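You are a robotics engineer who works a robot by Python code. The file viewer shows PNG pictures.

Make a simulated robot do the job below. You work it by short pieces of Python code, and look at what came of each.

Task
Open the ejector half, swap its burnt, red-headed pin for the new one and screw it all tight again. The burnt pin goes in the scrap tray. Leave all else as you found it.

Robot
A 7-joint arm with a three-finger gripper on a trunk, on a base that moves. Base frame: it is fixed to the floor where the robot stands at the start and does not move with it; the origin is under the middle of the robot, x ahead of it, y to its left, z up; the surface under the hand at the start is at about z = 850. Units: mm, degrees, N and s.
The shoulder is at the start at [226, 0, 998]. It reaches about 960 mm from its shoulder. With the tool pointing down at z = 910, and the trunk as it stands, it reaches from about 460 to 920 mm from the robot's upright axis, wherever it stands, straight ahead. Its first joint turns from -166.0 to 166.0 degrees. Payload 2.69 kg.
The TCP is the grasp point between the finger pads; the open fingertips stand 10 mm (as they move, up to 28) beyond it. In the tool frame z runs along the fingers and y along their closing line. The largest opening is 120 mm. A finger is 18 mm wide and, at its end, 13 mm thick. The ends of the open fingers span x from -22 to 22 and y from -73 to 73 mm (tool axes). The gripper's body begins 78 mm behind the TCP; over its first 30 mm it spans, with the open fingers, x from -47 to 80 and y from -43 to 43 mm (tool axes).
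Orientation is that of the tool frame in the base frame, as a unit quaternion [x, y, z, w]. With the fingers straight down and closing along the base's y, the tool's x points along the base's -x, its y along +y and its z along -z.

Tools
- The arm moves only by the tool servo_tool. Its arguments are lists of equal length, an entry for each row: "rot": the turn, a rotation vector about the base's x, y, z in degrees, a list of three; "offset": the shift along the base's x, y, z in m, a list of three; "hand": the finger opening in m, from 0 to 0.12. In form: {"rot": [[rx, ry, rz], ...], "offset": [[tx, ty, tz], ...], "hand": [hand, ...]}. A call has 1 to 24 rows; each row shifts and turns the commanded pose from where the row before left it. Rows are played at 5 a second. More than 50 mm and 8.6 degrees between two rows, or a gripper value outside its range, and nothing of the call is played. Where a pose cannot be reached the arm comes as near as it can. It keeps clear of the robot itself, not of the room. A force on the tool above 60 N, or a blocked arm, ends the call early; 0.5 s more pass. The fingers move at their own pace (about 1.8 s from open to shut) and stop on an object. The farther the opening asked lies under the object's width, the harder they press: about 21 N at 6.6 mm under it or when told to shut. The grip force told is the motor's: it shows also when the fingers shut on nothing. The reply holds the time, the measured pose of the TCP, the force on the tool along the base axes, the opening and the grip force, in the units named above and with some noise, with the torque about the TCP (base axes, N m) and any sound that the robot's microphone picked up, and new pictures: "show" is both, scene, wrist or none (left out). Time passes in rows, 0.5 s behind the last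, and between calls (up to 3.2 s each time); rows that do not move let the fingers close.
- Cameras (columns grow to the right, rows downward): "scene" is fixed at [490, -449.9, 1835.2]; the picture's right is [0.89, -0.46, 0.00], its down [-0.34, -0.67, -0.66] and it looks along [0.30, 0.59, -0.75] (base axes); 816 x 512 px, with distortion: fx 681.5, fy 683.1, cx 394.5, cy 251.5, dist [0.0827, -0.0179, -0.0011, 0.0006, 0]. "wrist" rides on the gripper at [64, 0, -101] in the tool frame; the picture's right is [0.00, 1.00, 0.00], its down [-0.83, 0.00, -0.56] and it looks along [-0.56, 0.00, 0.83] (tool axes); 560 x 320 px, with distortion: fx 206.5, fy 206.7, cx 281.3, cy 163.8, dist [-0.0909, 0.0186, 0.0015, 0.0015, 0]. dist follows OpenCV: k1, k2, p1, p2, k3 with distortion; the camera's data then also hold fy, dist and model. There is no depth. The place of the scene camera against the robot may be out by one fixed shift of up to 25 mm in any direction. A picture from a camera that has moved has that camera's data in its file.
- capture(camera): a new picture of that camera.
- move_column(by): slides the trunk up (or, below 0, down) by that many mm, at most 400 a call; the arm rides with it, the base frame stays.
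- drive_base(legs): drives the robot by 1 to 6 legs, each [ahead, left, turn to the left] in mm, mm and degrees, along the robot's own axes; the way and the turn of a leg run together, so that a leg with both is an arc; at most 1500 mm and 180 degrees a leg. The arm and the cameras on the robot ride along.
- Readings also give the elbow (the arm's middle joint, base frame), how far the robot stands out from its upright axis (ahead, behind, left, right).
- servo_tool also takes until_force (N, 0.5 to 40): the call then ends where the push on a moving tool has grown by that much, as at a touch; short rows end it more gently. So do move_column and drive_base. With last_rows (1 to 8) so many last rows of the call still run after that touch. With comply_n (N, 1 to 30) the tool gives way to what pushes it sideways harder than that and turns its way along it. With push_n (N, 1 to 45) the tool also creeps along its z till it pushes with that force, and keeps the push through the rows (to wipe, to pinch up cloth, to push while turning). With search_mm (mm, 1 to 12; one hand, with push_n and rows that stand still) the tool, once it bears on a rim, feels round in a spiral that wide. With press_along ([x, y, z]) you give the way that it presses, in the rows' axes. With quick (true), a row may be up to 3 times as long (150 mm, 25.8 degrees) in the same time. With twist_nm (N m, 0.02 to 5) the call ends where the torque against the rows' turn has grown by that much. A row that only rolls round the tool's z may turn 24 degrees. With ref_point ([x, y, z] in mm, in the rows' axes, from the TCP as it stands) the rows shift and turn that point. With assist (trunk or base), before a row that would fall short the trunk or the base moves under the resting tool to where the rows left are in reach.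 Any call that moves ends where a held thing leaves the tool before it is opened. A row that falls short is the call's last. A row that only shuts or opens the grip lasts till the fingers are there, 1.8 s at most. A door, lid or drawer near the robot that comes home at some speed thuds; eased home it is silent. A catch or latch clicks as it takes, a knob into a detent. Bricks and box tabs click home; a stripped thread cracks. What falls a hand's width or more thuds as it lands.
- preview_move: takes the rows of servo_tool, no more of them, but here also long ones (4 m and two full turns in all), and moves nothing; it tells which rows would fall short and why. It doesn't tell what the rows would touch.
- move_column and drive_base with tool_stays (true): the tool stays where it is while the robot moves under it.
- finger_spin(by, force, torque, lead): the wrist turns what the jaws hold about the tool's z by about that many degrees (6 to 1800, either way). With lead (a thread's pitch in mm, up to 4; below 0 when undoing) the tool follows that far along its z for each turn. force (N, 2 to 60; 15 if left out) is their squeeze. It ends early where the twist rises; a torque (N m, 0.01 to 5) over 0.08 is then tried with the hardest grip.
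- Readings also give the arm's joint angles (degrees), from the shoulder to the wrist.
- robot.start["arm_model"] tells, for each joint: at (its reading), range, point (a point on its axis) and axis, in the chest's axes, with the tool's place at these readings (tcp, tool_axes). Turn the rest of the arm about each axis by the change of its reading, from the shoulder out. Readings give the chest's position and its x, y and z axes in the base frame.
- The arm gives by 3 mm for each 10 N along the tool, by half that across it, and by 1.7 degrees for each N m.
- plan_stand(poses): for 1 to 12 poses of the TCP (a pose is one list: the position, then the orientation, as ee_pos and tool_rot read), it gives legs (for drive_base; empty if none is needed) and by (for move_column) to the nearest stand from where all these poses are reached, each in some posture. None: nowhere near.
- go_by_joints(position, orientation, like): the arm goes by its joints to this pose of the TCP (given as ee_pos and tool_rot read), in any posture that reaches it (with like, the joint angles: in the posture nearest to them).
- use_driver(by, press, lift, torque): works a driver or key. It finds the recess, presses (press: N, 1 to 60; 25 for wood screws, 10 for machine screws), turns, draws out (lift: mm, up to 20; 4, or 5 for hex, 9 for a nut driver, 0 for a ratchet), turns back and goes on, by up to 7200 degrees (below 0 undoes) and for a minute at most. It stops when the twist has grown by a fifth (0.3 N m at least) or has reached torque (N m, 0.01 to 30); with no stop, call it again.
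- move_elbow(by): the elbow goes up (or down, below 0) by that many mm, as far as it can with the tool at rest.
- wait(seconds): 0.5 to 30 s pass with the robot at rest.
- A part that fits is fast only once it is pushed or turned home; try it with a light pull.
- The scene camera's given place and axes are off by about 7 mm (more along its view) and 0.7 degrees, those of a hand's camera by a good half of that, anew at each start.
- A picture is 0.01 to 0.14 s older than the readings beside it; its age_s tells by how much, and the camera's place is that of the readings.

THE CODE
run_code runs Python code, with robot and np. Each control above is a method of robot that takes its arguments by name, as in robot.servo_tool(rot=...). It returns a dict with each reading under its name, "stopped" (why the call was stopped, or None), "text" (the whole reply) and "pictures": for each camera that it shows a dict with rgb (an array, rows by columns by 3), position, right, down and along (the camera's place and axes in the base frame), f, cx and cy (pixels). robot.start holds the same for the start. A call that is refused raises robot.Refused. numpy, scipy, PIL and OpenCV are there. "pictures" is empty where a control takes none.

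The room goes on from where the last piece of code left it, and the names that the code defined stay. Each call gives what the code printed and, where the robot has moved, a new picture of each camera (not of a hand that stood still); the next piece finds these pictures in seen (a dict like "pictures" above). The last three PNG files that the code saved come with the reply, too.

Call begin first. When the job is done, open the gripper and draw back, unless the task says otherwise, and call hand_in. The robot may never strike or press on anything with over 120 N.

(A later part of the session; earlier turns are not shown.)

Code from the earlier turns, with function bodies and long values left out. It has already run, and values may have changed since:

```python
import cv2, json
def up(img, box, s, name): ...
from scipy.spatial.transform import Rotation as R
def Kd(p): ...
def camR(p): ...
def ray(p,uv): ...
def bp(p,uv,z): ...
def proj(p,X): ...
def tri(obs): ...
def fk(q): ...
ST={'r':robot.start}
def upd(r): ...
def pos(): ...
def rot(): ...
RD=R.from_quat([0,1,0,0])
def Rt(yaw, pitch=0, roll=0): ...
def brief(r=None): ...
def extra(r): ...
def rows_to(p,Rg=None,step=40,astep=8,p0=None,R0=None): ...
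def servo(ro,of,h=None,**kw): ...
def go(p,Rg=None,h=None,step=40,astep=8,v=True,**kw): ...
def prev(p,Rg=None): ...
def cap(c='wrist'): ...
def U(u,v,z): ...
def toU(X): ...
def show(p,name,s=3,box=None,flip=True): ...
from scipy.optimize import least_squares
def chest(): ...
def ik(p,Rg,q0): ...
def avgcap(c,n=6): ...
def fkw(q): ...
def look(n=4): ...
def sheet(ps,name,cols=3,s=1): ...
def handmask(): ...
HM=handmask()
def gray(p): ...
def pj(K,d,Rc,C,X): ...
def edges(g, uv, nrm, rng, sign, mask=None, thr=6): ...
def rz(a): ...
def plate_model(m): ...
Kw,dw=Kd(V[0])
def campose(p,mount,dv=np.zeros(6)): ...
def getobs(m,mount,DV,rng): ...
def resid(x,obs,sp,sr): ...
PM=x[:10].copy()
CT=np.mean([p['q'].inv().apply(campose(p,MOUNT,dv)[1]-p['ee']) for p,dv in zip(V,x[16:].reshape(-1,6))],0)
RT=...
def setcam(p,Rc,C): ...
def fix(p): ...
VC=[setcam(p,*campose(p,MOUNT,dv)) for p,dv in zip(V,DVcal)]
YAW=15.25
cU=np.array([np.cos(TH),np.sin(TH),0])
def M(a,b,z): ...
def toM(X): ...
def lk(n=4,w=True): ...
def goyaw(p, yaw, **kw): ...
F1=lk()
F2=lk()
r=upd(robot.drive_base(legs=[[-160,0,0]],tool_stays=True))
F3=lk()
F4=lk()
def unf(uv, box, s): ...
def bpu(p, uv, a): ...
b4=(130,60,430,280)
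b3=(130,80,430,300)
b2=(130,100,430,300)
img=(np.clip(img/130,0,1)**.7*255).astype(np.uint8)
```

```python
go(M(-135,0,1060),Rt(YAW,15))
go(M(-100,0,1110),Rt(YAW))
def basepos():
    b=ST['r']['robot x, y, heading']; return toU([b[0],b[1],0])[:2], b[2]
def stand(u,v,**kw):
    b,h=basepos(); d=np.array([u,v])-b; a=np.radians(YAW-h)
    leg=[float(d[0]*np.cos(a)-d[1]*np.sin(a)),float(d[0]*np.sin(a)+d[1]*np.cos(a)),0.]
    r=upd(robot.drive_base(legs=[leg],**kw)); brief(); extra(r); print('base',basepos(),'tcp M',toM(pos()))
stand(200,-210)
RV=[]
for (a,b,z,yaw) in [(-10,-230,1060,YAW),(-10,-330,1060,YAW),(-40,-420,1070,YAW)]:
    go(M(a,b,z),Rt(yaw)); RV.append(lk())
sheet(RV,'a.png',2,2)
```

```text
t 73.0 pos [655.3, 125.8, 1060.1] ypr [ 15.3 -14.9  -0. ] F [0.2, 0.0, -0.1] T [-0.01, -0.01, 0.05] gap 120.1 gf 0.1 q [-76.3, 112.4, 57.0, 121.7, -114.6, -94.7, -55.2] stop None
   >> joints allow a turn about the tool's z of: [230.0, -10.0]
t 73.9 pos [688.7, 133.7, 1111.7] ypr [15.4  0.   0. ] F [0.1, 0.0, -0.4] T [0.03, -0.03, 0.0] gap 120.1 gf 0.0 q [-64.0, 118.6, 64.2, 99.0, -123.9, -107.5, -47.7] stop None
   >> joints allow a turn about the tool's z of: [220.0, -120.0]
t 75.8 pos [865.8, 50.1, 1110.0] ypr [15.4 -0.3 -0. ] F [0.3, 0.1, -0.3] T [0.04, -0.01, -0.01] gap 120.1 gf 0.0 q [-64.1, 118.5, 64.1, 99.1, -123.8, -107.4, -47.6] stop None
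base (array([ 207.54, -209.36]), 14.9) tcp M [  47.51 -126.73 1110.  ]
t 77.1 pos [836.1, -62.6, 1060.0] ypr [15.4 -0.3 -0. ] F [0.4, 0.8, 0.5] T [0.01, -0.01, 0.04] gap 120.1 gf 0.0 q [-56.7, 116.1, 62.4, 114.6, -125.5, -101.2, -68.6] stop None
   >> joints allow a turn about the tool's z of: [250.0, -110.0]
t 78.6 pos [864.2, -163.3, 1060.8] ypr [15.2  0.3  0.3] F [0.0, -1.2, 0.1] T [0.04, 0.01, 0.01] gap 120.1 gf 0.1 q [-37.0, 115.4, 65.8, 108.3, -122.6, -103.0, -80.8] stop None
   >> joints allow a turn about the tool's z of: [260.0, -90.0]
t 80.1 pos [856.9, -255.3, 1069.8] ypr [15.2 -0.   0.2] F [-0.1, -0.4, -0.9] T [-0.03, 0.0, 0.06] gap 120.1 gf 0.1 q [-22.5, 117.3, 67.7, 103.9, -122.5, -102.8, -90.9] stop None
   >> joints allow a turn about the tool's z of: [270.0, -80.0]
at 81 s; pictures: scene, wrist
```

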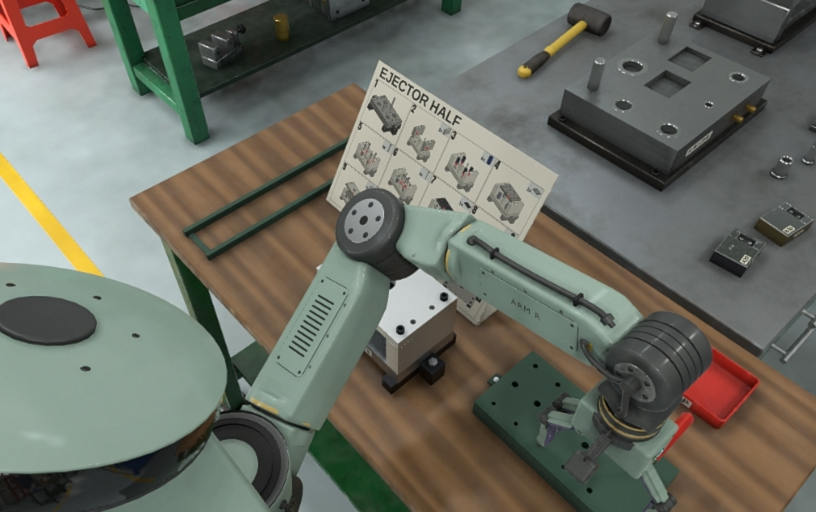

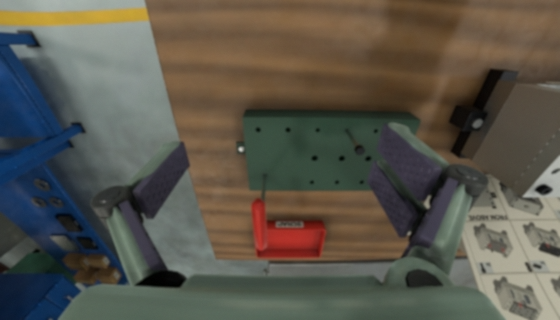

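```python
sheet(RV,'s1.png',2,1)
show(RV[1],'s2.png',4,(140,80,420,280),flip=False)
show(RV[2],'s3.png',4,(200,90,420,280),flip=False)
```

```text
at 81 s; pictures: s1.png, s2.png, s3.png
```

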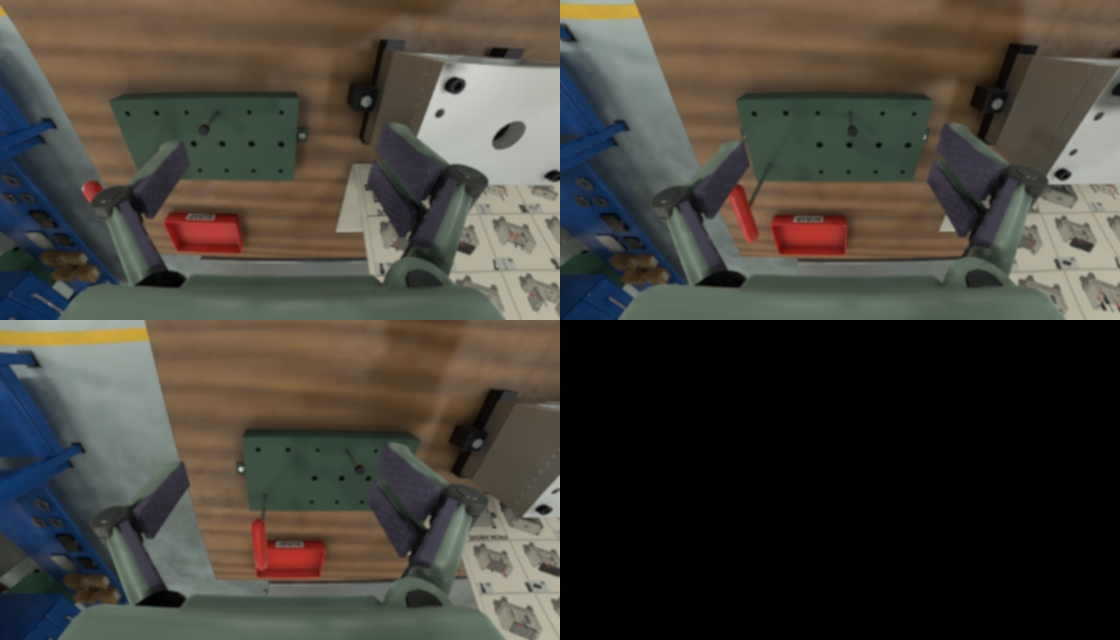

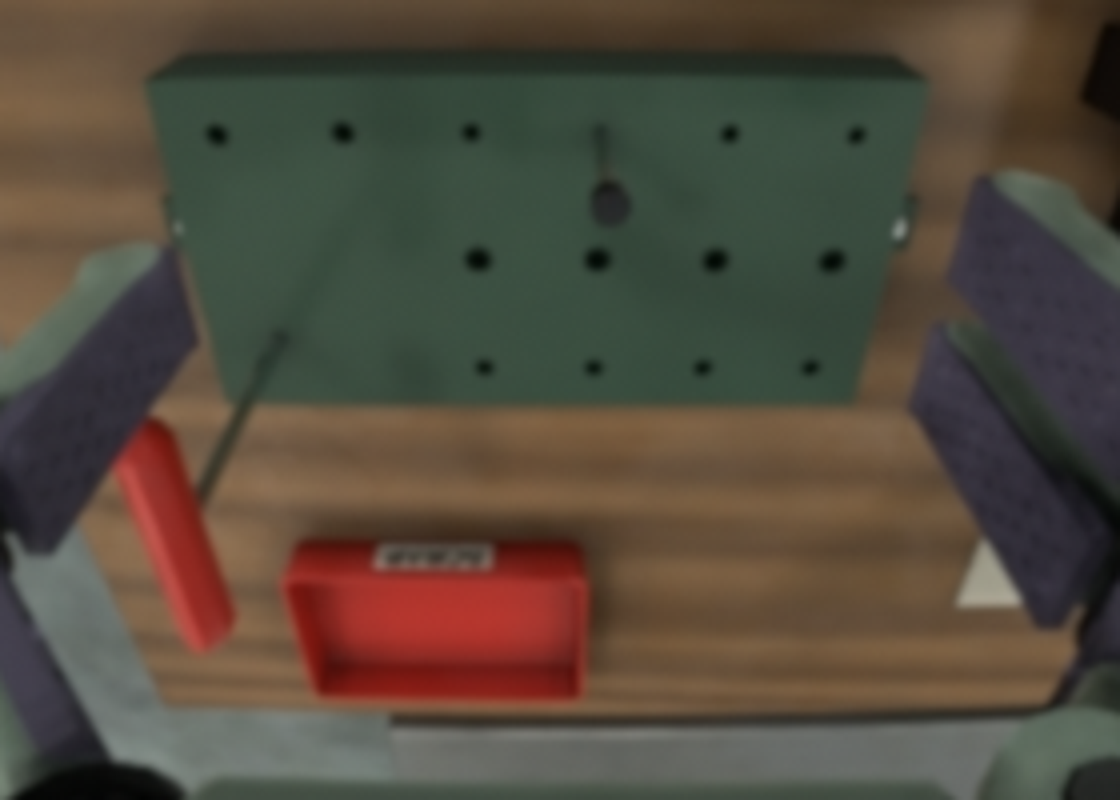

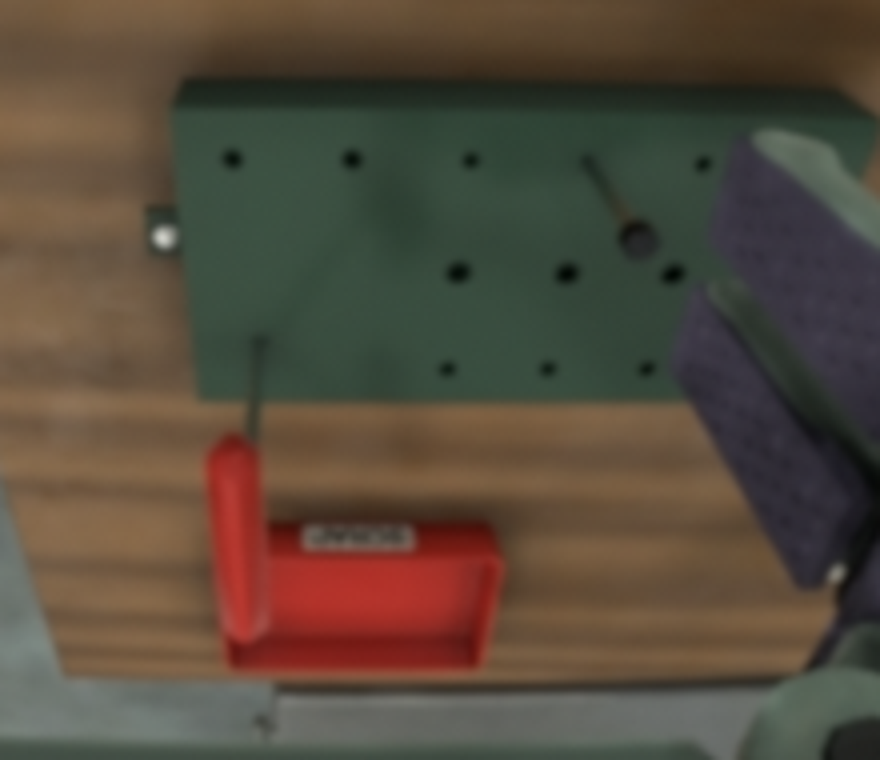

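```python
def un(uv,box,s): return (box[0]+(uv[0]+.5)/s-.5, box[1]+(uv[1]+.5)/s-.5)
ba=(140,80,420,280); bb=(200,90,420,280)
for n,a,b in [('n6',(216,134),(232,158)),('n5',(343,132),(352,159)),('n4',(471,132),(470,160)),('n2',(730,133),(703,163)),('m4',(478,260),(458,272)),('m3',(597,260),(567,273)),('m2',(715,260),(673,274)),('f4',(485,367),(447,369)),('f3',(594,367),(547,369)),('f2',(703,367),(647,369)),
  ('pinhead',(610,203),(638,240)),('pinfoot',(600,131),(587,160)),('keyfoot',(280,338),(261,343)),('hnear',(146,435),(232,452)),('hfar',(208,637),(246,628)),('trayNL',(285,578),(225,555)),('trayNR',(588,578),(502,557)),('trayFR',(582,696),(484,667)),('trayFL',(316,694),(229,666))]:
    X,e=tri([(RV[1],un(a,ba,4)),(RV[2],un(b,bb,4))]); print(n,toM(X),e)
```

```text
n6 [  17.98 -452.9   890.11] [array([-0. ,  0.2]), array([ 0. , -0.2])]
n5 [  18.39 -408.01  889.45] [array([-0.1,  0.3]), array([ 0.1, -0.3])]
n4 [  19.12 -363.49  888.2 ] [array([-0.1,  0.3]), array([ 0.1, -0.2])]
n2 [  19.35 -273.12  887.64] [array([-0.1,  0.2]), array([ 0.1, -0.2])]
m4 [  69.21 -363.55  887.96] [array([-0. ,  0.1]), array([ 0. , -0.1])]
m3 [  69.18 -318.44  888.21] [array([-0. ,  0.1]), array([ 0. , -0.1])]
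m2 [  69.26 -273.56  888.11] [array([-0.1,  0.2]), array([ 0.1, -0.2])]
f4 [ 119.84 -363.53  887.16] [array([-0.1,  0.3]), array([ 0.1, -0.3])]
f3 [ 120.34 -318.45  886.5 ] [array([-0.1,  0.3]), array([ 0.1, -0.3])]
f2 [ 119.26 -273.46  888.02] [array([-0.1,  0.2]), array([ 0.1, -0.2])]
pinhead [  19.56 -318.26  947.71] [array([-0.1,  0.3]), array([ 0.1, -0.3])]
pinfoot [  19.01 -318.6   887.38] [array([-0.1,  0.2]), array([ 0.1, -0.2])]
keyfoot [ 103.06 -445.16  890.77] [array([-0.1,  0.3]), array([ 0.1, -0.3])]
hnear [  65.69 -445.8   995.59] [array([-0.1,  0.3]), array([ 0. , -0.2])]
hfar [ 143.31 -445.23 1002.64] [array([-0. ,  0.1]), array([ 0. , -0.1])]
trayNL [ 245.82 -470.41  889.51] [array([ 0.1, -0.5]), array([-0.1,  0.5])]
trayNR [ 266.06 -317.76  872.84] [array([-0. ,  0.1]), array([ 0. , -0.1])]
trayFR [ 351.33 -320.04  887.33] [array([-0. ,  0.2]), array([ 0. , -0.2])]
trayFL [ 357.17 -476.07  883.23] [array([-0. ,  0.1]), array([ 0. , -0.1])]
at 81 s; pictures: none, as the robot has not moved
```

```python
KV=[]
for (a,b,z,yaw,pit) in [(40,-445,1060,YAW,0),(103,-445,1060,YAW,0),(103,-400,1055,YAW-90,0),(103,-445,1060,YAW-90,0)]:
    go(M(a,b,z),Rt(yaw,pit)); KV.append(lk())
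sheet(KV,'s1.png',2,1)
```

```text
t 82.2 pos [942.8, -260.6, 1058.2] ypr [15.2 -0.1 -0. ] F [-0.6, -1.0, 0.3] T [-0.03, 0.02, 0.01] gap 120.1 gf 0.1 q [-15.2, 114.8, 74.9, 88.9, -115.2, -104.1, -80.6] stop None
   >> joints allow a turn about the tool's z of: [250.0, -90.0]
t 83.6 pos [1003.9, -241.8, 1061.0] ypr [15.6  0.2 -0.1] F [-0.9, 0.2, 0.0] T [0.0, -0.04, 0.03] gap 120.1 gf 0.2 q [-11.0, 113.6, 78.4, 75.4, -111.1, -106.4, -70.7] stop None
   >> joints allow a turn about the tool's z of: [240.0, -100.0]
t 86.9 pos [989.9, -198.7, 1056.3] ypr [-75.    0.1  -0.2] F [0.9, -0.4, 0.0] T [0.0, 0.02, 0.05] gap 120.1 gf 0.2 q [-17.4, 109.1, 71.7, 81.9, -107.5, -110.0, 19.2] stop None
   >> joints allow a turn about the tool's z of: [150.0, -190.0]
t 88.2 pos [1004.0, -243.5, 1061.2] ypr [-74.9   0.2  -0.3] F [-0.1, 0.6, -0.3] T [-0.01, 0.0, -0.02] gap 120.1 gf 0.1 q [-9.8, 110.4, 74.3, 75.1, -106.9, -109.8, 18.6] stop None
   >> joints allow a turn about the tool's z of: [150.0, -190.0]
at 89 s; pictures: scene, wrist, s1.png
```

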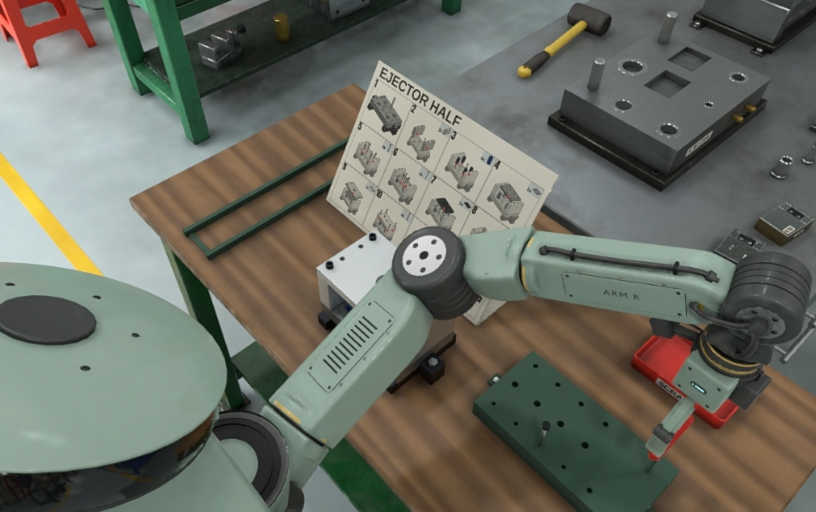

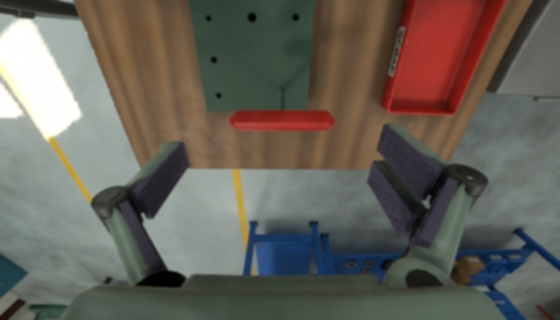

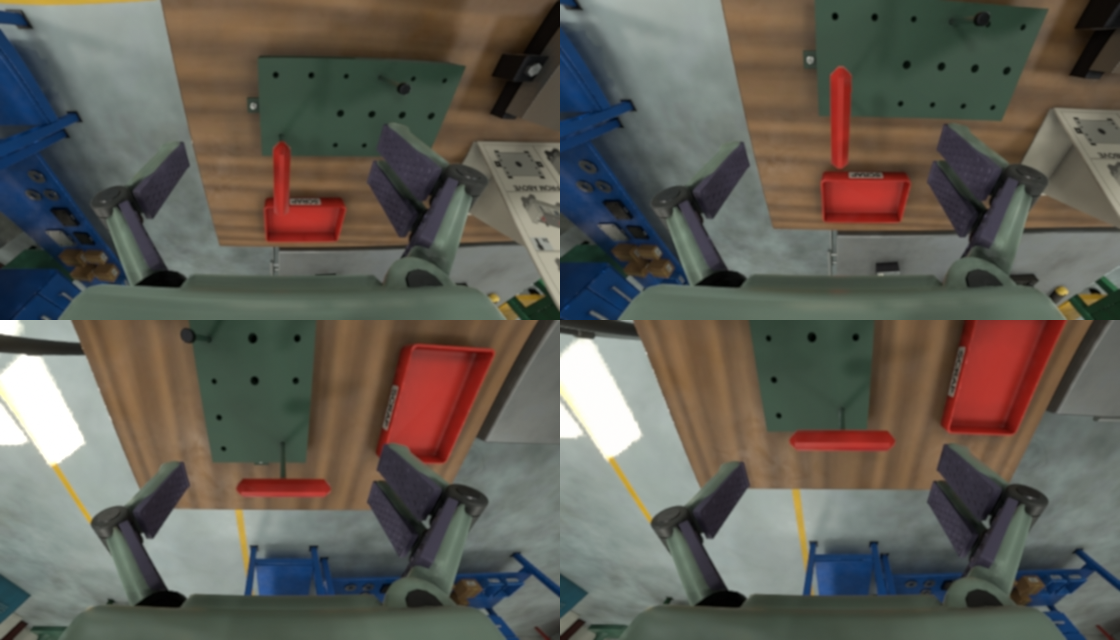

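```python
def crop(p,c,r,s):
    img=p['rgb'] if isinstance(p,dict) else p
    x0,y0=int(round(c[0]))-r,int(round(c[1]))-r
    pad=cv2.copyMakeBorder(img,200,200,200,200,cv2.BORDER_CONSTANT)
    return cv2.resize(pad[y0+200:y0+200+2*r,x0+200:x0+200+2*r],None,fx=s,fy=s,interpolation=cv2.INTER_CUBIC)
sheet([crop(p,proj(p,M(103,-445,998))[0],60,5) for p in KV],'s1.png',2)
def redc(p,c,r=70):
    im=p['rgb'].astype(float); red=(im[...,0]-im[...,1]*1.8)>10
    n,l=cv2.connectedComponents(red.astype(np.uint8)); return l==l[int(c[1]),int(c[0])]
def blob(p,uv,r=5,dark=True):
    g=gray(p); uv=np.array(uv,float)
    for it in range(4):
        x0,y0=int(round(uv[0])),int(round(uv[1]))
        if x0-r<0 or y0-r<0 or x0+r>=g.shape[1] or y0+r>=g.shape[0]: return None
        w=g[y0-r:y0+r+1,x0-r:x0+r+1]; yy,xx=np.mgrid[-r:r+1,-r:r+1]
        ring=np.hypot(xx,yy)>r-1.2; bg=np.median(w[ring])
        d=(bg-w) if dark else (w-bg); 
        if d.max()<12: return None
        d=np.clip(d-.25*d.max(),0,None)*(np.hypot(xx,yy)<=r)
        uv=np.array([x0+(d*xx).sum()/d.sum(),y0+(d*yy).sum()/d.sum()])
    return uv
RH={}
for row,a in (('n',19.2),('m',69.2),('f',119.3)):
    for k in range(1,7):
        if row!='n' and k>4 or (row,k)==('n',3): continue
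        X0=M(a,-228.4-45*(k-1),888); obs=[]
        for p in RV+KV:
            uv=proj(p,X0)[0]
            if not(8<uv[0]<552 and 8<uv[1]<270) or not HM[int(uv[1]),int(uv[0])]: continue
            b=blob(p,uv,6)
            if b is not None and np.linalg.norm(b-uv)<3: obs.append((p,b))
        X,e=tri(obs); RH[row+str(k)]=toM(X); print(row,k,toM(X),len(obs),np.abs(e).max())
```

```text
n 1 [  19.69 -227.42  886.45] 4 0.2
n 2 [  19.74 -272.62  886.95] 4 0.3
n 4 [  19.85 -362.64  886.67] 7 0.9
n 5 [  19.75 -407.76  886.71] 7 0.7
n 6 [  19.67 -452.9   886.84] 7 0.8
m 1 [  69.96 -227.44  886.53] 4 0.3
m 2 [  69.99 -272.8   886.79] 5 0.3
m 3 [  70.21 -317.67  886.34] 6 0.6
m 4 [  70.03 -362.76  886.36] 7 0.8
f 1 [ 120.23 -227.51  886.07] 3 0.2
f 2 [ 120.26 -272.93  886.38] 4 0.2
f 3 [ 120.27 -317.79  886.52] 6 0.8
f 4 [ 120.11 -362.81  886.7 ] 7 0.8
at 89 s; pictures: s1.png
```

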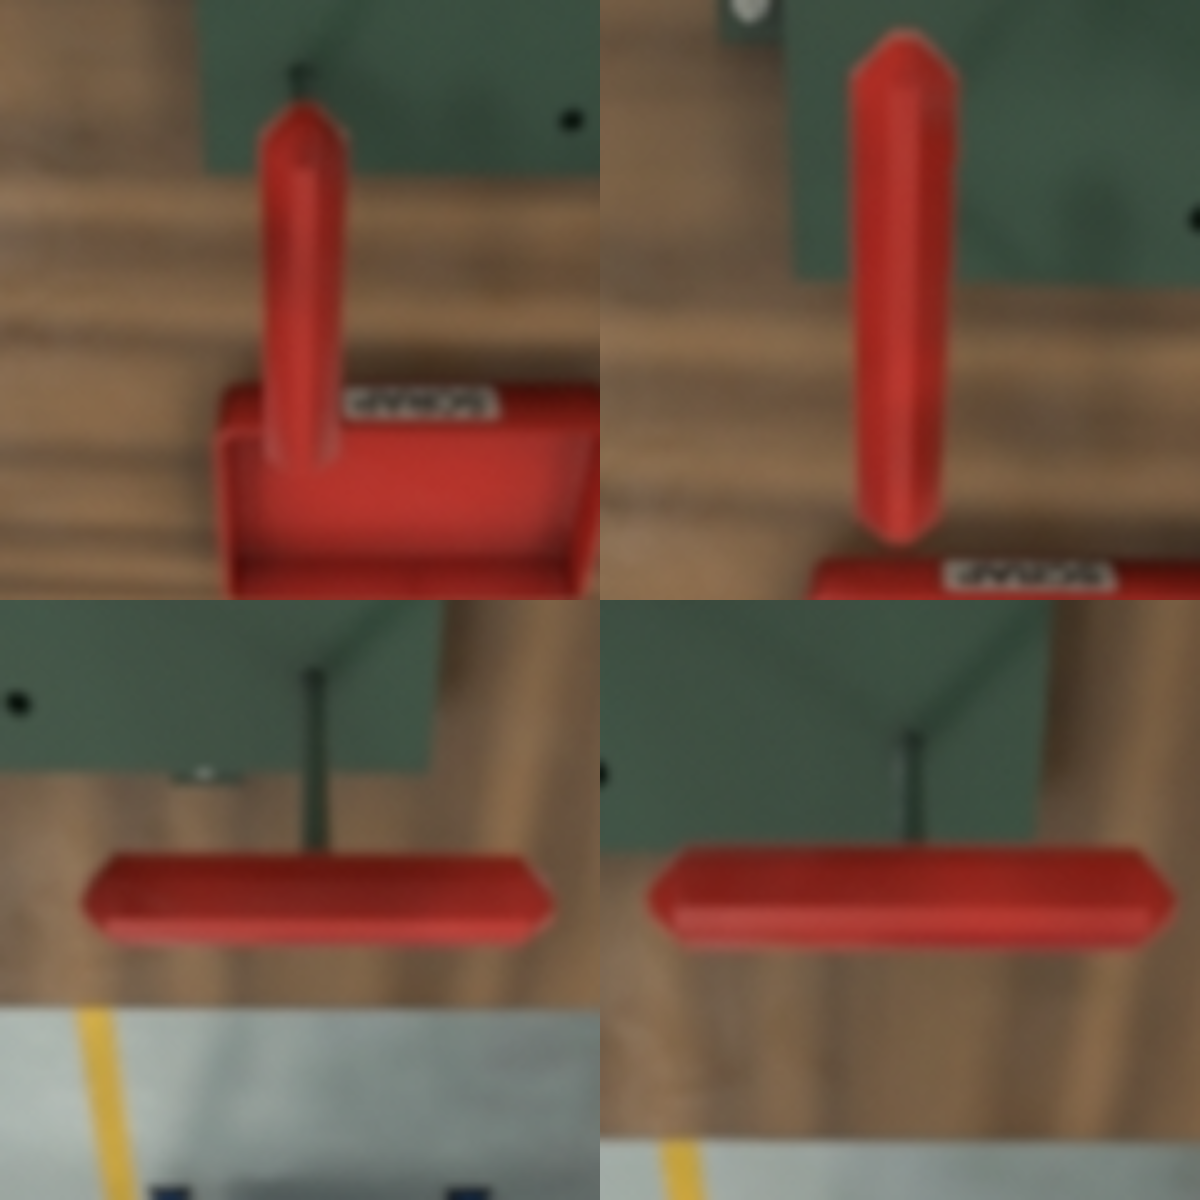

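```python
def unc(p,c,r,s,uv):
    x0,y0=int(round(c[0]))-r,int(round(c[1]))-r
    return (x0+(uv[0]+.5)/s-.5,y0+(uv[1]+.5)/s-.5)
cs=[proj(p,M(103,-445,998))[0] for p in KV]
f=lambda i,uv:(KV[i],unc(KV[i],cs[i],60,5,uv))
for n,o in [('near',[f(0,(303,108)),f(1,(305,35)),f(2,(84,302)),f(3,(50,300))]),('far',[f(1,(298,538)),f(2,(552,302)),f(3,(573,300))]),('foot',[f(0,(300,72)),f(2,(314,76)),f(3,(313,140))])]:
    X,e=tri(o); print(n,toM(X),e)
# finger pictures over the white plate
go(M(0,-300,1100),Rt(YAW-45)); go(M(0,-40,1060),Rt(YAW))
FP={}
for h in (0.08,0.05,0.03,0.016,0.008,0.0):
    r=servo([[0,0,0]],[[0,0,0]],h); p=lk(); FP[h]=p; p['gap']=ST['r']['finger_gap']; print(h,ST['r']['finger_gap'],ST['r']['gripper_force'])
sheet([crop(p,(281,170),110,2) for p in FP.values()],'s1.png',3)
```

```text
near [  59.84 -445.46  997.12] [array([-0.2,  0.5]), array([-0.1, -0.2]), array([-0.6, -0.5]), array([0.4, 0.1])]
far [ 150.93 -445.1   997.78] [array([ 0.4, -0.5]), array([-0.2,  0.1]), array([0.7, 0.4])]
foot [ 105.82 -444.94  884.16] [array([ 0.3, -0.1]), array([ 0. , -0.1]), array([0. , 0.4])]
t 90.3 pos [863.7, -128.7, 1102.2] ypr [-29.3   0.    0.6] F [0.5, -0.6, -0.9] T [0.02, 0.01, 0.01] gap 120.1 gf 0.0 q [-40.4, 115.7, 60.8, 104.6, -123.5, -108.7, -32.3] stop None
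   >> joints allow a turn about the tool's z of: [200.0, -140.0]
t 92.1 pos [799.5, 121.8, 1056.6] ypr [15.1 -0.  -0.6] F [-0.6, 0.6, -0.6] T [-0.01, 0.01, 0.01] gap 120.1 gf 0.0 q [-78.8, 108.7, 61.5, 110.3, -119.1, -107.8, -41.4] stop None
   >> joints allow a turn about the tool's z of: [210.0, -20.0]
0.08 80.1 0.2
0.05 50.1 0.0
0.03 30.0 0.1
0.016 16.0 0.1
0.008 8.1 0.0
0.0 0.2 17.1
at 100 s; pictures: scene, wrist, s1.png
```

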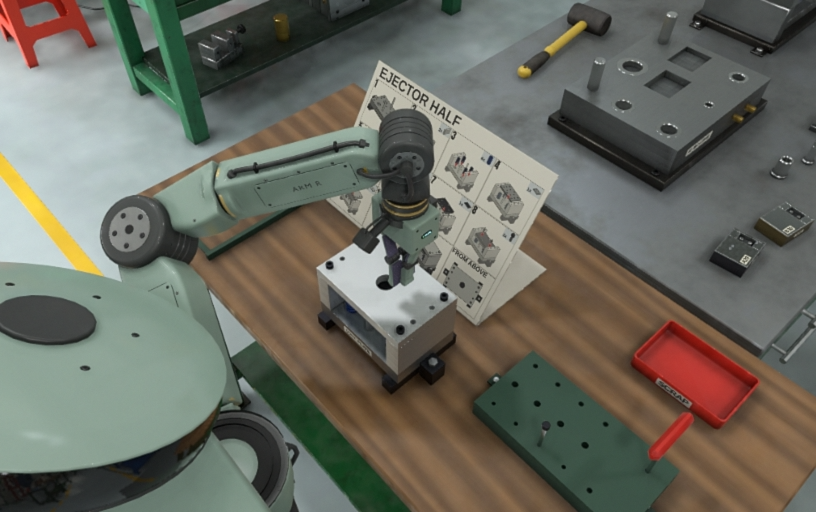

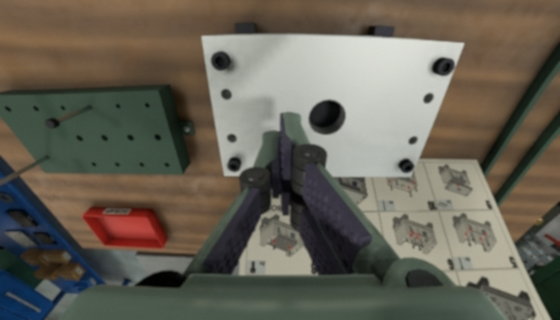

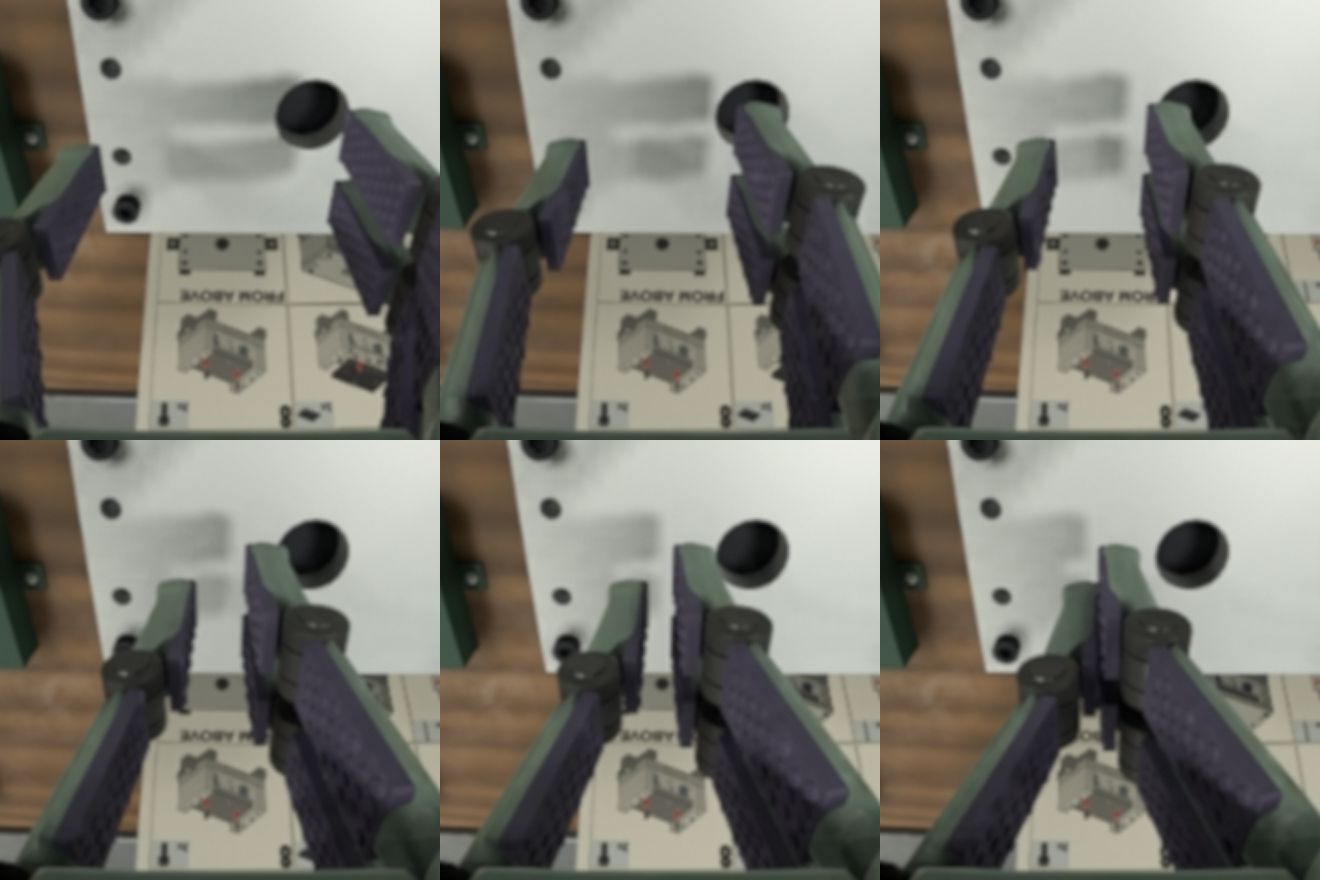

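```python
CTm=np.array(CT); RTm=RT.as_matrix()
def tray(uv):
    n=cv2.undistortPointsIter(np.array([[uv]],float),Kw,dw,None,None,(3,100,1e-10))[0,0]
    v=RTm@np.array([n[0],n[1],1.]); return CTm,v/np.linalg.norm(v)
def tbp(uv,ax,val):
    o,v=tray(uv); return o+v*(val-o[ax])/v[ax]
def tproj(X): return pj(Kw,dw,RTm,CTm,np.atleast_2d(np.array(X,float)))
g=lambda uv:(171+(uv[0]+.5)/2-.5,60+(uv[1]+.5)/2-.5)
print(120,tbp((183,141),0,9),tbp((385,124),0,22))
for h,a,b in [(80,(99,145),(350,110)),(50,(145,140),(297,103)),(30,(175,140),(267,103)),(16,(196,140),(246,104)),(8,(207,141),(233,105)),(0,(217,143),(219,106))]:
    print(h,tbp(g(a),0,9),tbp(g(b),0,22))
def pnp(p,m=None,mask=HM,sp=2.,sr=.15):
    m=PM if m is None else m
    P,N=plate_model(m); gg=gray(p); dv=np.zeros(6)
    for rng in (5,3,2):
        Rc,C=campose(p,np.zeros(6),dv); uv=pj(Kw,dw,Rc,C,P)
        T=np.cross(N,[0,0,1]); t=pj(Kw,dw,Rc,C,P+T*.2)-uv; n=np.c_[t[:,1],-t[:,0]]; n/=np.linalg.norm(n,axis=1)[:,None]
        n*=np.sign(np.sum(n*(pj(Kw,dw,Rc,C,P+N*.2)-uv),1))[:,None]
        E,ok=edges(gg,uv,n,rng,1,mask,thr=10)
        if rng>3: ok[104:]=False
        s=least_squares(lambda d:np.r_[np.sum((pj(Kw,dw,*campose(p,np.zeros(6),d),P[ok])-E[ok])*n[ok],1)/.4,d[:3]/sp,d[3:]/sr],dv,loss='soft_l1'); dv=s.x
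    Rc,C=campose(p,np.zeros(6),dv); Rtool=Rc@RTm.T
    return setcam(p,Rc,C), C-Rtool@CTm, R.from_matrix(Rtool)
def fkpos():
    return fkw(np.array(ST['r']['joint angles']))[0]
go(M(0,0,1060),Rt(YAW),0.12)
cum=np.zeros(3); base_=None
for d in [(0,0,0),(0,0,0),(1,0,0),(1,0,0),(-1,0,0),(-1,0,0),(0,2,0),(0,-2,0),(0,0,-10),(0,0,10),(0,30,0),(0,-30,0),(20,0,0),(-20,0,0)]:
    r=servo([[0,0,0]],[np.array(d)/1000]); cum+=d; p=lk(2); _,X,Rr=pnp(p)
    ref=M(0,0,1060)+cum
    print(d,'vis',X-ref,'ee',pos()-ref,'cam',p['position']-p['q'].apply(CT)-ref,'fk',fkpos()-ref,(Rr*RD.inv()).as_euler('ZYX',degrees=True))
```

```text
120 [  9.   -60.81   8.44] [22.   61.41  6.54]
80 [  9.   -40.22  21.15] [22.   41.68 20.68]
50 [  9.   -25.3   25.18] [22.   25.58 26.48]
30 [  9.   -15.01  25.22] [22.   15.64 26.06]
16 [ 9.   -7.84 25.28] [22.    8.69 24.85]
8 [ 9.   -4.06 24.5 ] [22.    4.44 23.77]
0 [ 9.   -0.65 22.91] [22.   -0.07 22.72]
t 100.8 pos [784.8, 160.5, 1060.7] ypr [15.1 -0.1 -0. ] F [-0.2, -0.4, -0.4] T [-0.03, -0.05, 0.03] gap 56.7 gf 0.1 q [-83.7, 110.5, 63.0, 108.0, -119.1, -107.2, -34.0] stop None
   >> joints allow a turn about the tool's z of: [210.0, -10.0]
(0, 0, 0) vis [-0.79  0.84  0.36] ee [-1.73  0.83  0.6 ] cam [-1.    0.56 -0.02] fk [-1.71  0.61  0.94] [15.02  0.35  0.18]
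(0, 0, 0) vis [-0.78  0.85  0.35] ee [-1.73  0.83  0.6 ] cam [-1.    0.56 -0.02] fk [-1.71  0.61  0.94] [15.01  0.36  0.17]
(1, 0, 0) vis [0.14 0.97 0.36] ee [-0.33  1.43 -0.3 ] cam [-0.35  1.11  0.33] fk [-0.91  0.94  0.63] [15.03  0.34  0.19]
(1, 0, 0) vis [0.1  0.52 0.34] ee [-1.13 -1.57  1.2 ] cam [-1.4  -1.04  0.64] fk [-0.88  0.6   1.26] [14.99  0.42  0.18]
(-1, 0, 0) vis [0.12 0.98 0.34] ee [-0.43  0.43  0.9 ] cam [-0.8   1.11  1.48] fk [-0.91  0.94  0.63] [15.02  0.35  0.18]
(-1, 0, 0) vis [1.11 0.96 0.35] ee [0.57 0.43 0.9 ] cam [0.25 1.11 1.48] fk [0.09 0.94 0.63] [15.02  0.34  0.19]
(0, 2, 0) vis [0.15 0.63 1.29] ee [-0.33  1.23  2.1 ] cam [-1.    0.46  1.93] fk [-0.95  1.27  1.74] [15.01  0.32  0.18]
(0, -2, 0) vis [0.17 0.44 1.31] ee [-1.03  0.33  1.9 ] cam [-1.3   0.06  1.33] fk [-0.84  0.45  1.49] [15.02  0.42  0.15]
(0, 0, -10) vis [0.22 0.23 1.13] ee [ 0.67 -0.37  0.9 ] cam [-0.15 -0.3   0.98] fk [0.25 0.5  0.98] [15.03  0.31  0.18]
(0, 0, 10) vis [0.52 0.5  0.9 ] ee [-0.23  0.83  1.2 ] cam [-0.3   0.36  1.58] fk [0.23 1.01 0.93] [15.03  0.46  0.16]
(0, 30, 0) vis [-1.91  0.8  -0.21] ee [-1.73  0.93 -0.7 ] cam [-2.43  0.32  0.12] fk [-1.76  0.79 -0.66] [15.03  0.18  0.22]
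(0, -30, 0) vis [-1.06  0.48  0.45] ee [-1.53  0.53  0.1 ] cam [-1.82  0.21  0.57] fk [-0.69  0.24  0.36] [15.01  0.3   0.17]
(20, 0, 0) vis [-0.78 -0.3   0.19] ee [-1.33 -1.37 -0.2 ] cam [-1.22 -1.24 -0.03] fk [-0.28 -0.1   0.22] [15.02  0.19  0.21]
(-20, 0, 0) vis [-1.19  0.1   0.14] ee [-0.53 -0.67 -0.5 ] cam [-1.38  0.05  0.02] fk [-0.99 -1.56 -0.73] [15.05  0.07  0.27]
at 116 s; pictures: scene, wrist
```

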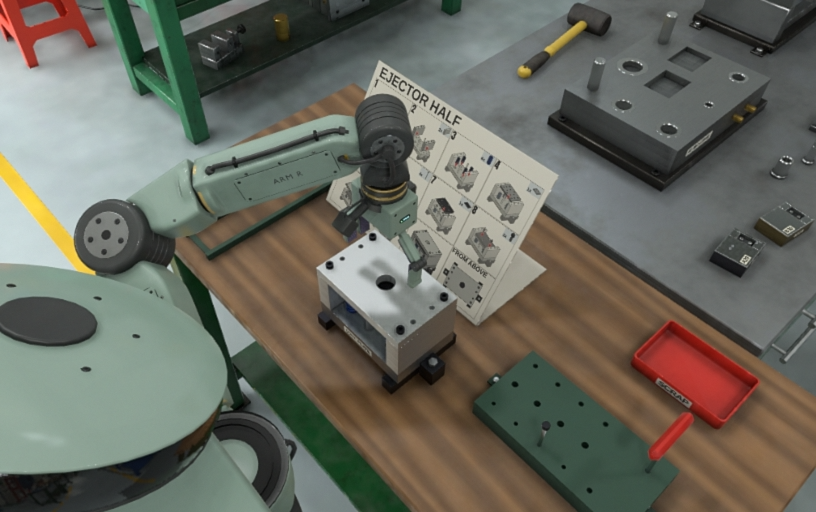

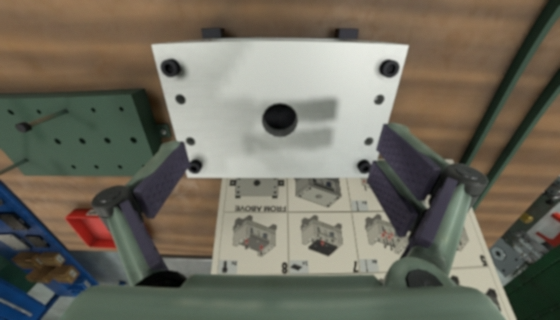

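```python
def P2(p,X):
    K,d=Kd(p); return pj(K,d,camR(p),np.array(p['position'],float),np.atleast_2d(X))
_th=np.linspace(0,2*np.pi,72,endpoint=False); _cs=np.c_[np.cos(_th),np.sin(_th),0*_th]
def cyl_support(p,c,r,z0,z1,dirs):
    X=np.vstack([M(c[0],c[1],z0)+r*_cs,M(c[0],c[1],z1)+r*_cs]); uv=P2(p,X); D=uv@dirs.T
    return D.max(0),uv[D.argmax(0)]
_d=np.linspace(0,2*np.pi,24,endpoint=False); DIRS=np.c_[np.cos(_d),np.sin(_d)]
def fitcyl(views,c,r,z0,z1,free=(0,1,2,4),sign=1,masks=None,thr=8,rngs=(4,2.5,2)):
    x=np.array([c[0],c[1],r,z0,z1],float); free=list(free)
    for rng in rngs:
        obs=[]
        for k,p in enumerate(views):
            s,uv=cyl_support(p,x[:2],x[2],x[3],x[4],DIRS)
            if np.abs(uv).max()>2000: continue
            E,ok=edges(gray(p),uv,DIRS,rng,sign,HM if masks is None else masks[k],thr)
            if ok.sum()>=8: obs.append((p,DIRS[ok],np.sum(E*DIRS,1)[ok]))
        def f(y):
            xx=x.copy(); xx[free]=y
            return np.concatenate([cyl_support(p,xx[:2],xx[2],xx[3],xx[4],D)[0]-s for p,D,s in obs])/.3
        s=least_squares(f,x[free],loss='soft_l1',diff_step=None); x[free]=s.x
    return x,np.median(np.abs(s.fun))*.3,len(obs)
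SC={}
for n,(a,b) in {'NL':(-47,85),'FL':(47,85),'NR':(-47,-85),'FR':(47,-85)}.items():
    x_,e,k=fitcyl(VC,(a,b),5.5,991.4,998); SC[n]=x_; print(n,x_,e,k)
sheet([crop(VC[i],P2(VC[i],M(*SC[n][:2],997))[0],16,10) for i,n in [(1,'NR'),(2,'NL'),(7,'FL'),(8,'FR'),(9,'NL'),(9,'NR'),(10,'FL'),(11,'FR')]],'s1.png',4)
servo([[0,0,0]],[[0,0,0]],0.008); go(M(0,45,1024),Rt(YAW))
r=servo([[0,0,0]]*20,[[0,0,-0.0007]]*20,until_force=3); brief(); extra(r)
r=upd(robot.wait(seconds=1)); brief(); print(fkpos())
go(pos()+[0,0,40])
```

```text
NL [-46.33  85.22   6.02 991.4  999.02] 0.22450113968284316 9
FL [ 46.35  85.13   6.06 991.4  999.03] 0.1645776878579497 10
NR [-46.32 -85.04   5.97 991.4  998.9 ] 0.21936104003668613 9
FR [ 46.35 -85.18   6.08 991.4  998.69] 0.22165335665506802 11
t 118.3 pos [773.0, 206.3, 1024.9] ypr [15.5  0.1  0. ] F [0.1, 0.2, 0.4] T [0.05, -0.04, 0.01] gap 8.0 gf 0.2 q [-87.0, 106.2, 66.3, 107.7, -113.7, -106.6, -28.3] stop None
   >> joints allow a turn about the tool's z of: [200.0, -40.0]
t 121.2 pos [774.8, 203.9, 1018.1] ypr [15.5  0.1  0.1] F [0.0, -0.3, 0.1] T [-0.04, 0.0, 0.01] gap 8.0 gf 0.0 q [-87.2, 105.9, 67.2, 108.8, -113.1, -105.5, -28.7] stop stopped in row 12: the force on the tool changed by as much as was asked; the commanded pose now lies on the row's line, as far along as the tool got
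   >> joints allow a turn about the tool's z of: [200.0, -40.0] | stopped in row 12: the force on the tool changed by as much as was asked; the commanded pose now lies on the row's line, as far along as the tool got
t 122.2 pos [774.8, 203.9, 1018.1] ypr [15.5  0.1  0.1] F [-0.1, -0.5, 0.6] T [0.02, -0.03, 0.0] gap 8.0 gf 0.0 q [-87.2, 105.9, 67.2, 108.8, -113.1, -105.5, -28.7] stop None
[ 774.5   205.07 1018.47]
t 122.9 pos [774.7, 204.4, 1057.0] ypr [15.5 -0.   0.1] F [-0.5, -0.5, -0.3] T [0.01, -0.01, -0.02] gap 8.0 gf 0.1 q [-86.1, 108.3, 63.8, 104.7, -115.7, -109.1, -28.0] stop None
   >> joints allow a turn about the tool's z of: [200.0, -20.0]
at 123 s; pictures: scene, wrist, s1.png
```

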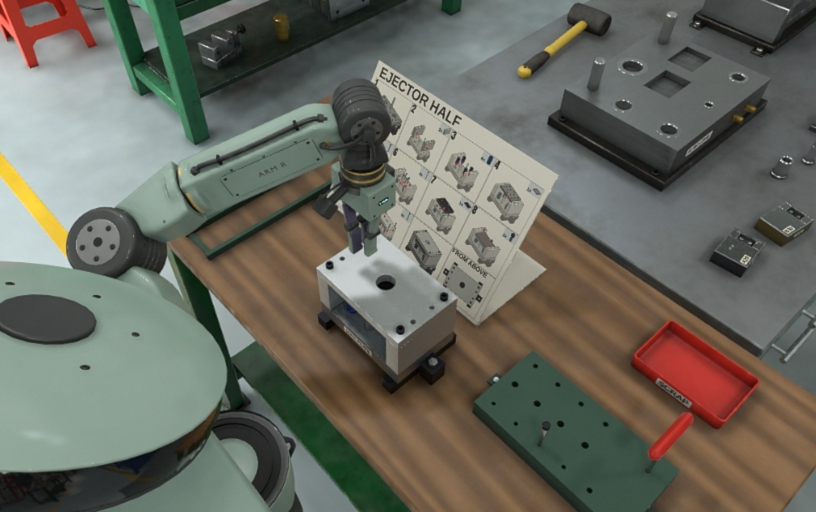

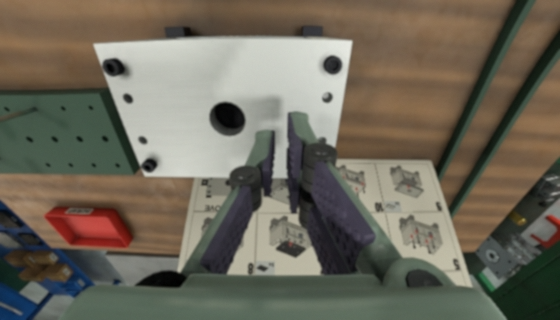

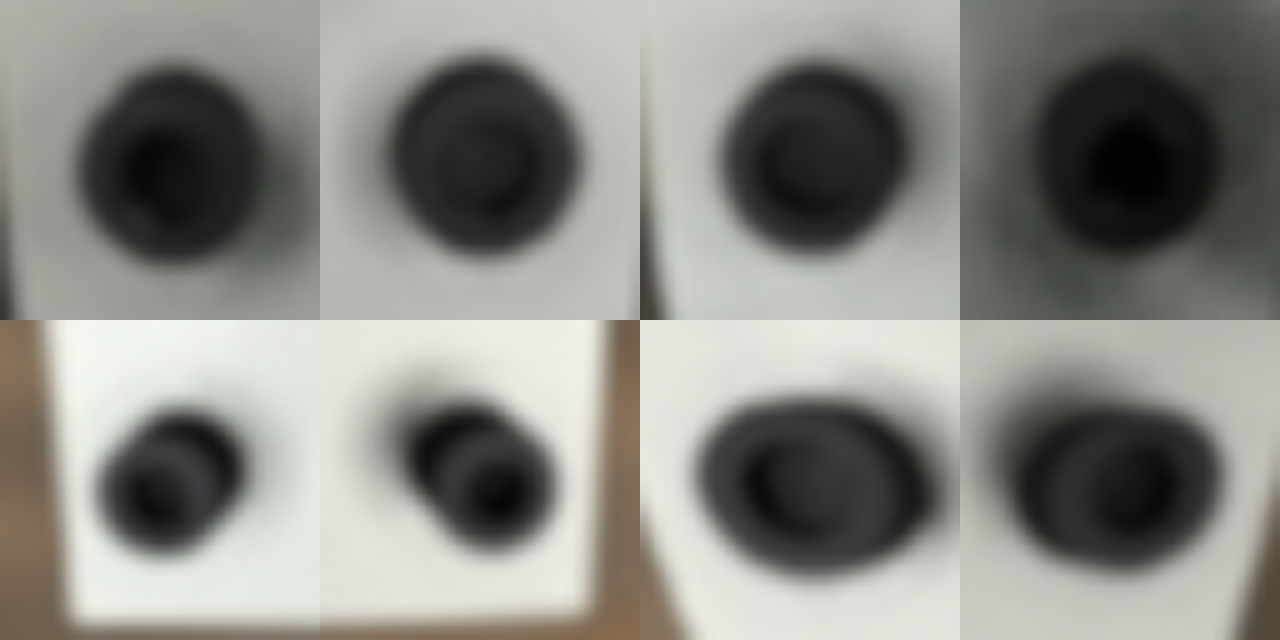

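```python
print(tbp(g((150,240)),0,9), tbp(g((158,268)),0,-9), tbp(g((113,240)),0,9),tbp(g((118,268)),0,-9))
for n in SC:
    for z in (1165,):
        print(n,z,end=' '); prev(M(*SC[n][:2],z),Rt(YAW))
KEY=np.array([105.5,-445.1,997.5])
go(M(0,-200,1100),Rt(YAW),0.05); go(M(KEY[0],KEY[1],1060),Rt(YAW))
k1=lk(); go(M(KEY[0],KEY[1],1030),Rt(YAW)); k2=lk()
def mark(p,pts,s=4,box=(180,40,380,260),col=(255,255,0)):
    img=cv2.resize(p['rgb'][box[1]:box[3],box[0]:box[2]],None,fx=s,fy=s,interpolation=cv2.INTER_CUBIC)
    for uv in pts:
        c=(int(round((uv[0]-box[0]+.5)*s-.5)),int(round((uv[1]-box[1]+.5)*s-.5))); cv2.circle(img,c,2,col,-1)
    return img
sheet([mark(k,P2(k,[M(KEY[0]+t,KEY[1]+s,KEY[2]) for t in (-45,-22,0,22,45) for s in (-8,0,8)])) for k in (k1,k2)],'s1.png',2)
```

```text
[  9.   -15.68 -30.33] [ -9.   -16.56 -19.6 ] [  9.   -24.19 -30.44] [ -9.   -27.6  -19.75]
NL 1165 would fall short: row 1 (row 1: the arm would meet the robot's body; short by 54.0 mm and 0.0 degrees; another posture of the arm reaches the last pose; with assist the robot looks for a place from which the rows are in reach)
FL 1165 would fall short: row 1 (row 1: the arm would meet the robot's body; short by 45.0 mm and 0.0 degrees; another posture of the arm reaches the last pose; with assist the robot looks for a place from which the rows are in reach)
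NR 1165 would fall short: row 1 (row 1: the arm would meet the robot's body; short by 45.0 mm and 0.0 degrees; another posture of the arm reaches the last pose; with assist the robot looks for a place from which the rows are in reach)
FR 1165 every row is in reach
t 124.8 pos [838.9, -32.9, 1101.1] ypr [15.2  0.   0. ] F [0.8, 0.5, 0.0] T [0.01, -0.03, 0.02] gap 50.0 gf 0.1 q [-59.4, 118.3, 60.1, 108.3, -127.6, -105.5, -62.3] stop None
   >> joints allow a turn about the tool's z of: [240.0, -110.0]
t 126.7 pos [1003.8, -242.8, 1059.3] ypr [15.2  0.2  0. ] F [0.2, -1.4, -0.3] T [0.02, -0.02, -0.02] gap 50.0 gf 0.1 q [-11.6, 115.3, 80.4, 76.0, -113.2, -104.7, -69.9] stop None
   >> joints allow a turn about the tool's z of: [240.0, -100.0]
t 128.4 pos [1007.0, -244.2, 1029.2] ypr [15.1  0.  -0.1] F [0.5, 0.3, -0.2] T [0.04, 0.0, 0.0] gap 50.0 gf 0.0 q [-12.2, 113.3, 82.3, 78.6, -111.8, -101.4, -70.6] stop None
   >> joints allow a turn about the tool's z of: [240.0, -100.0]
at 129 s; pictures: scene, wrist, s1.png
```

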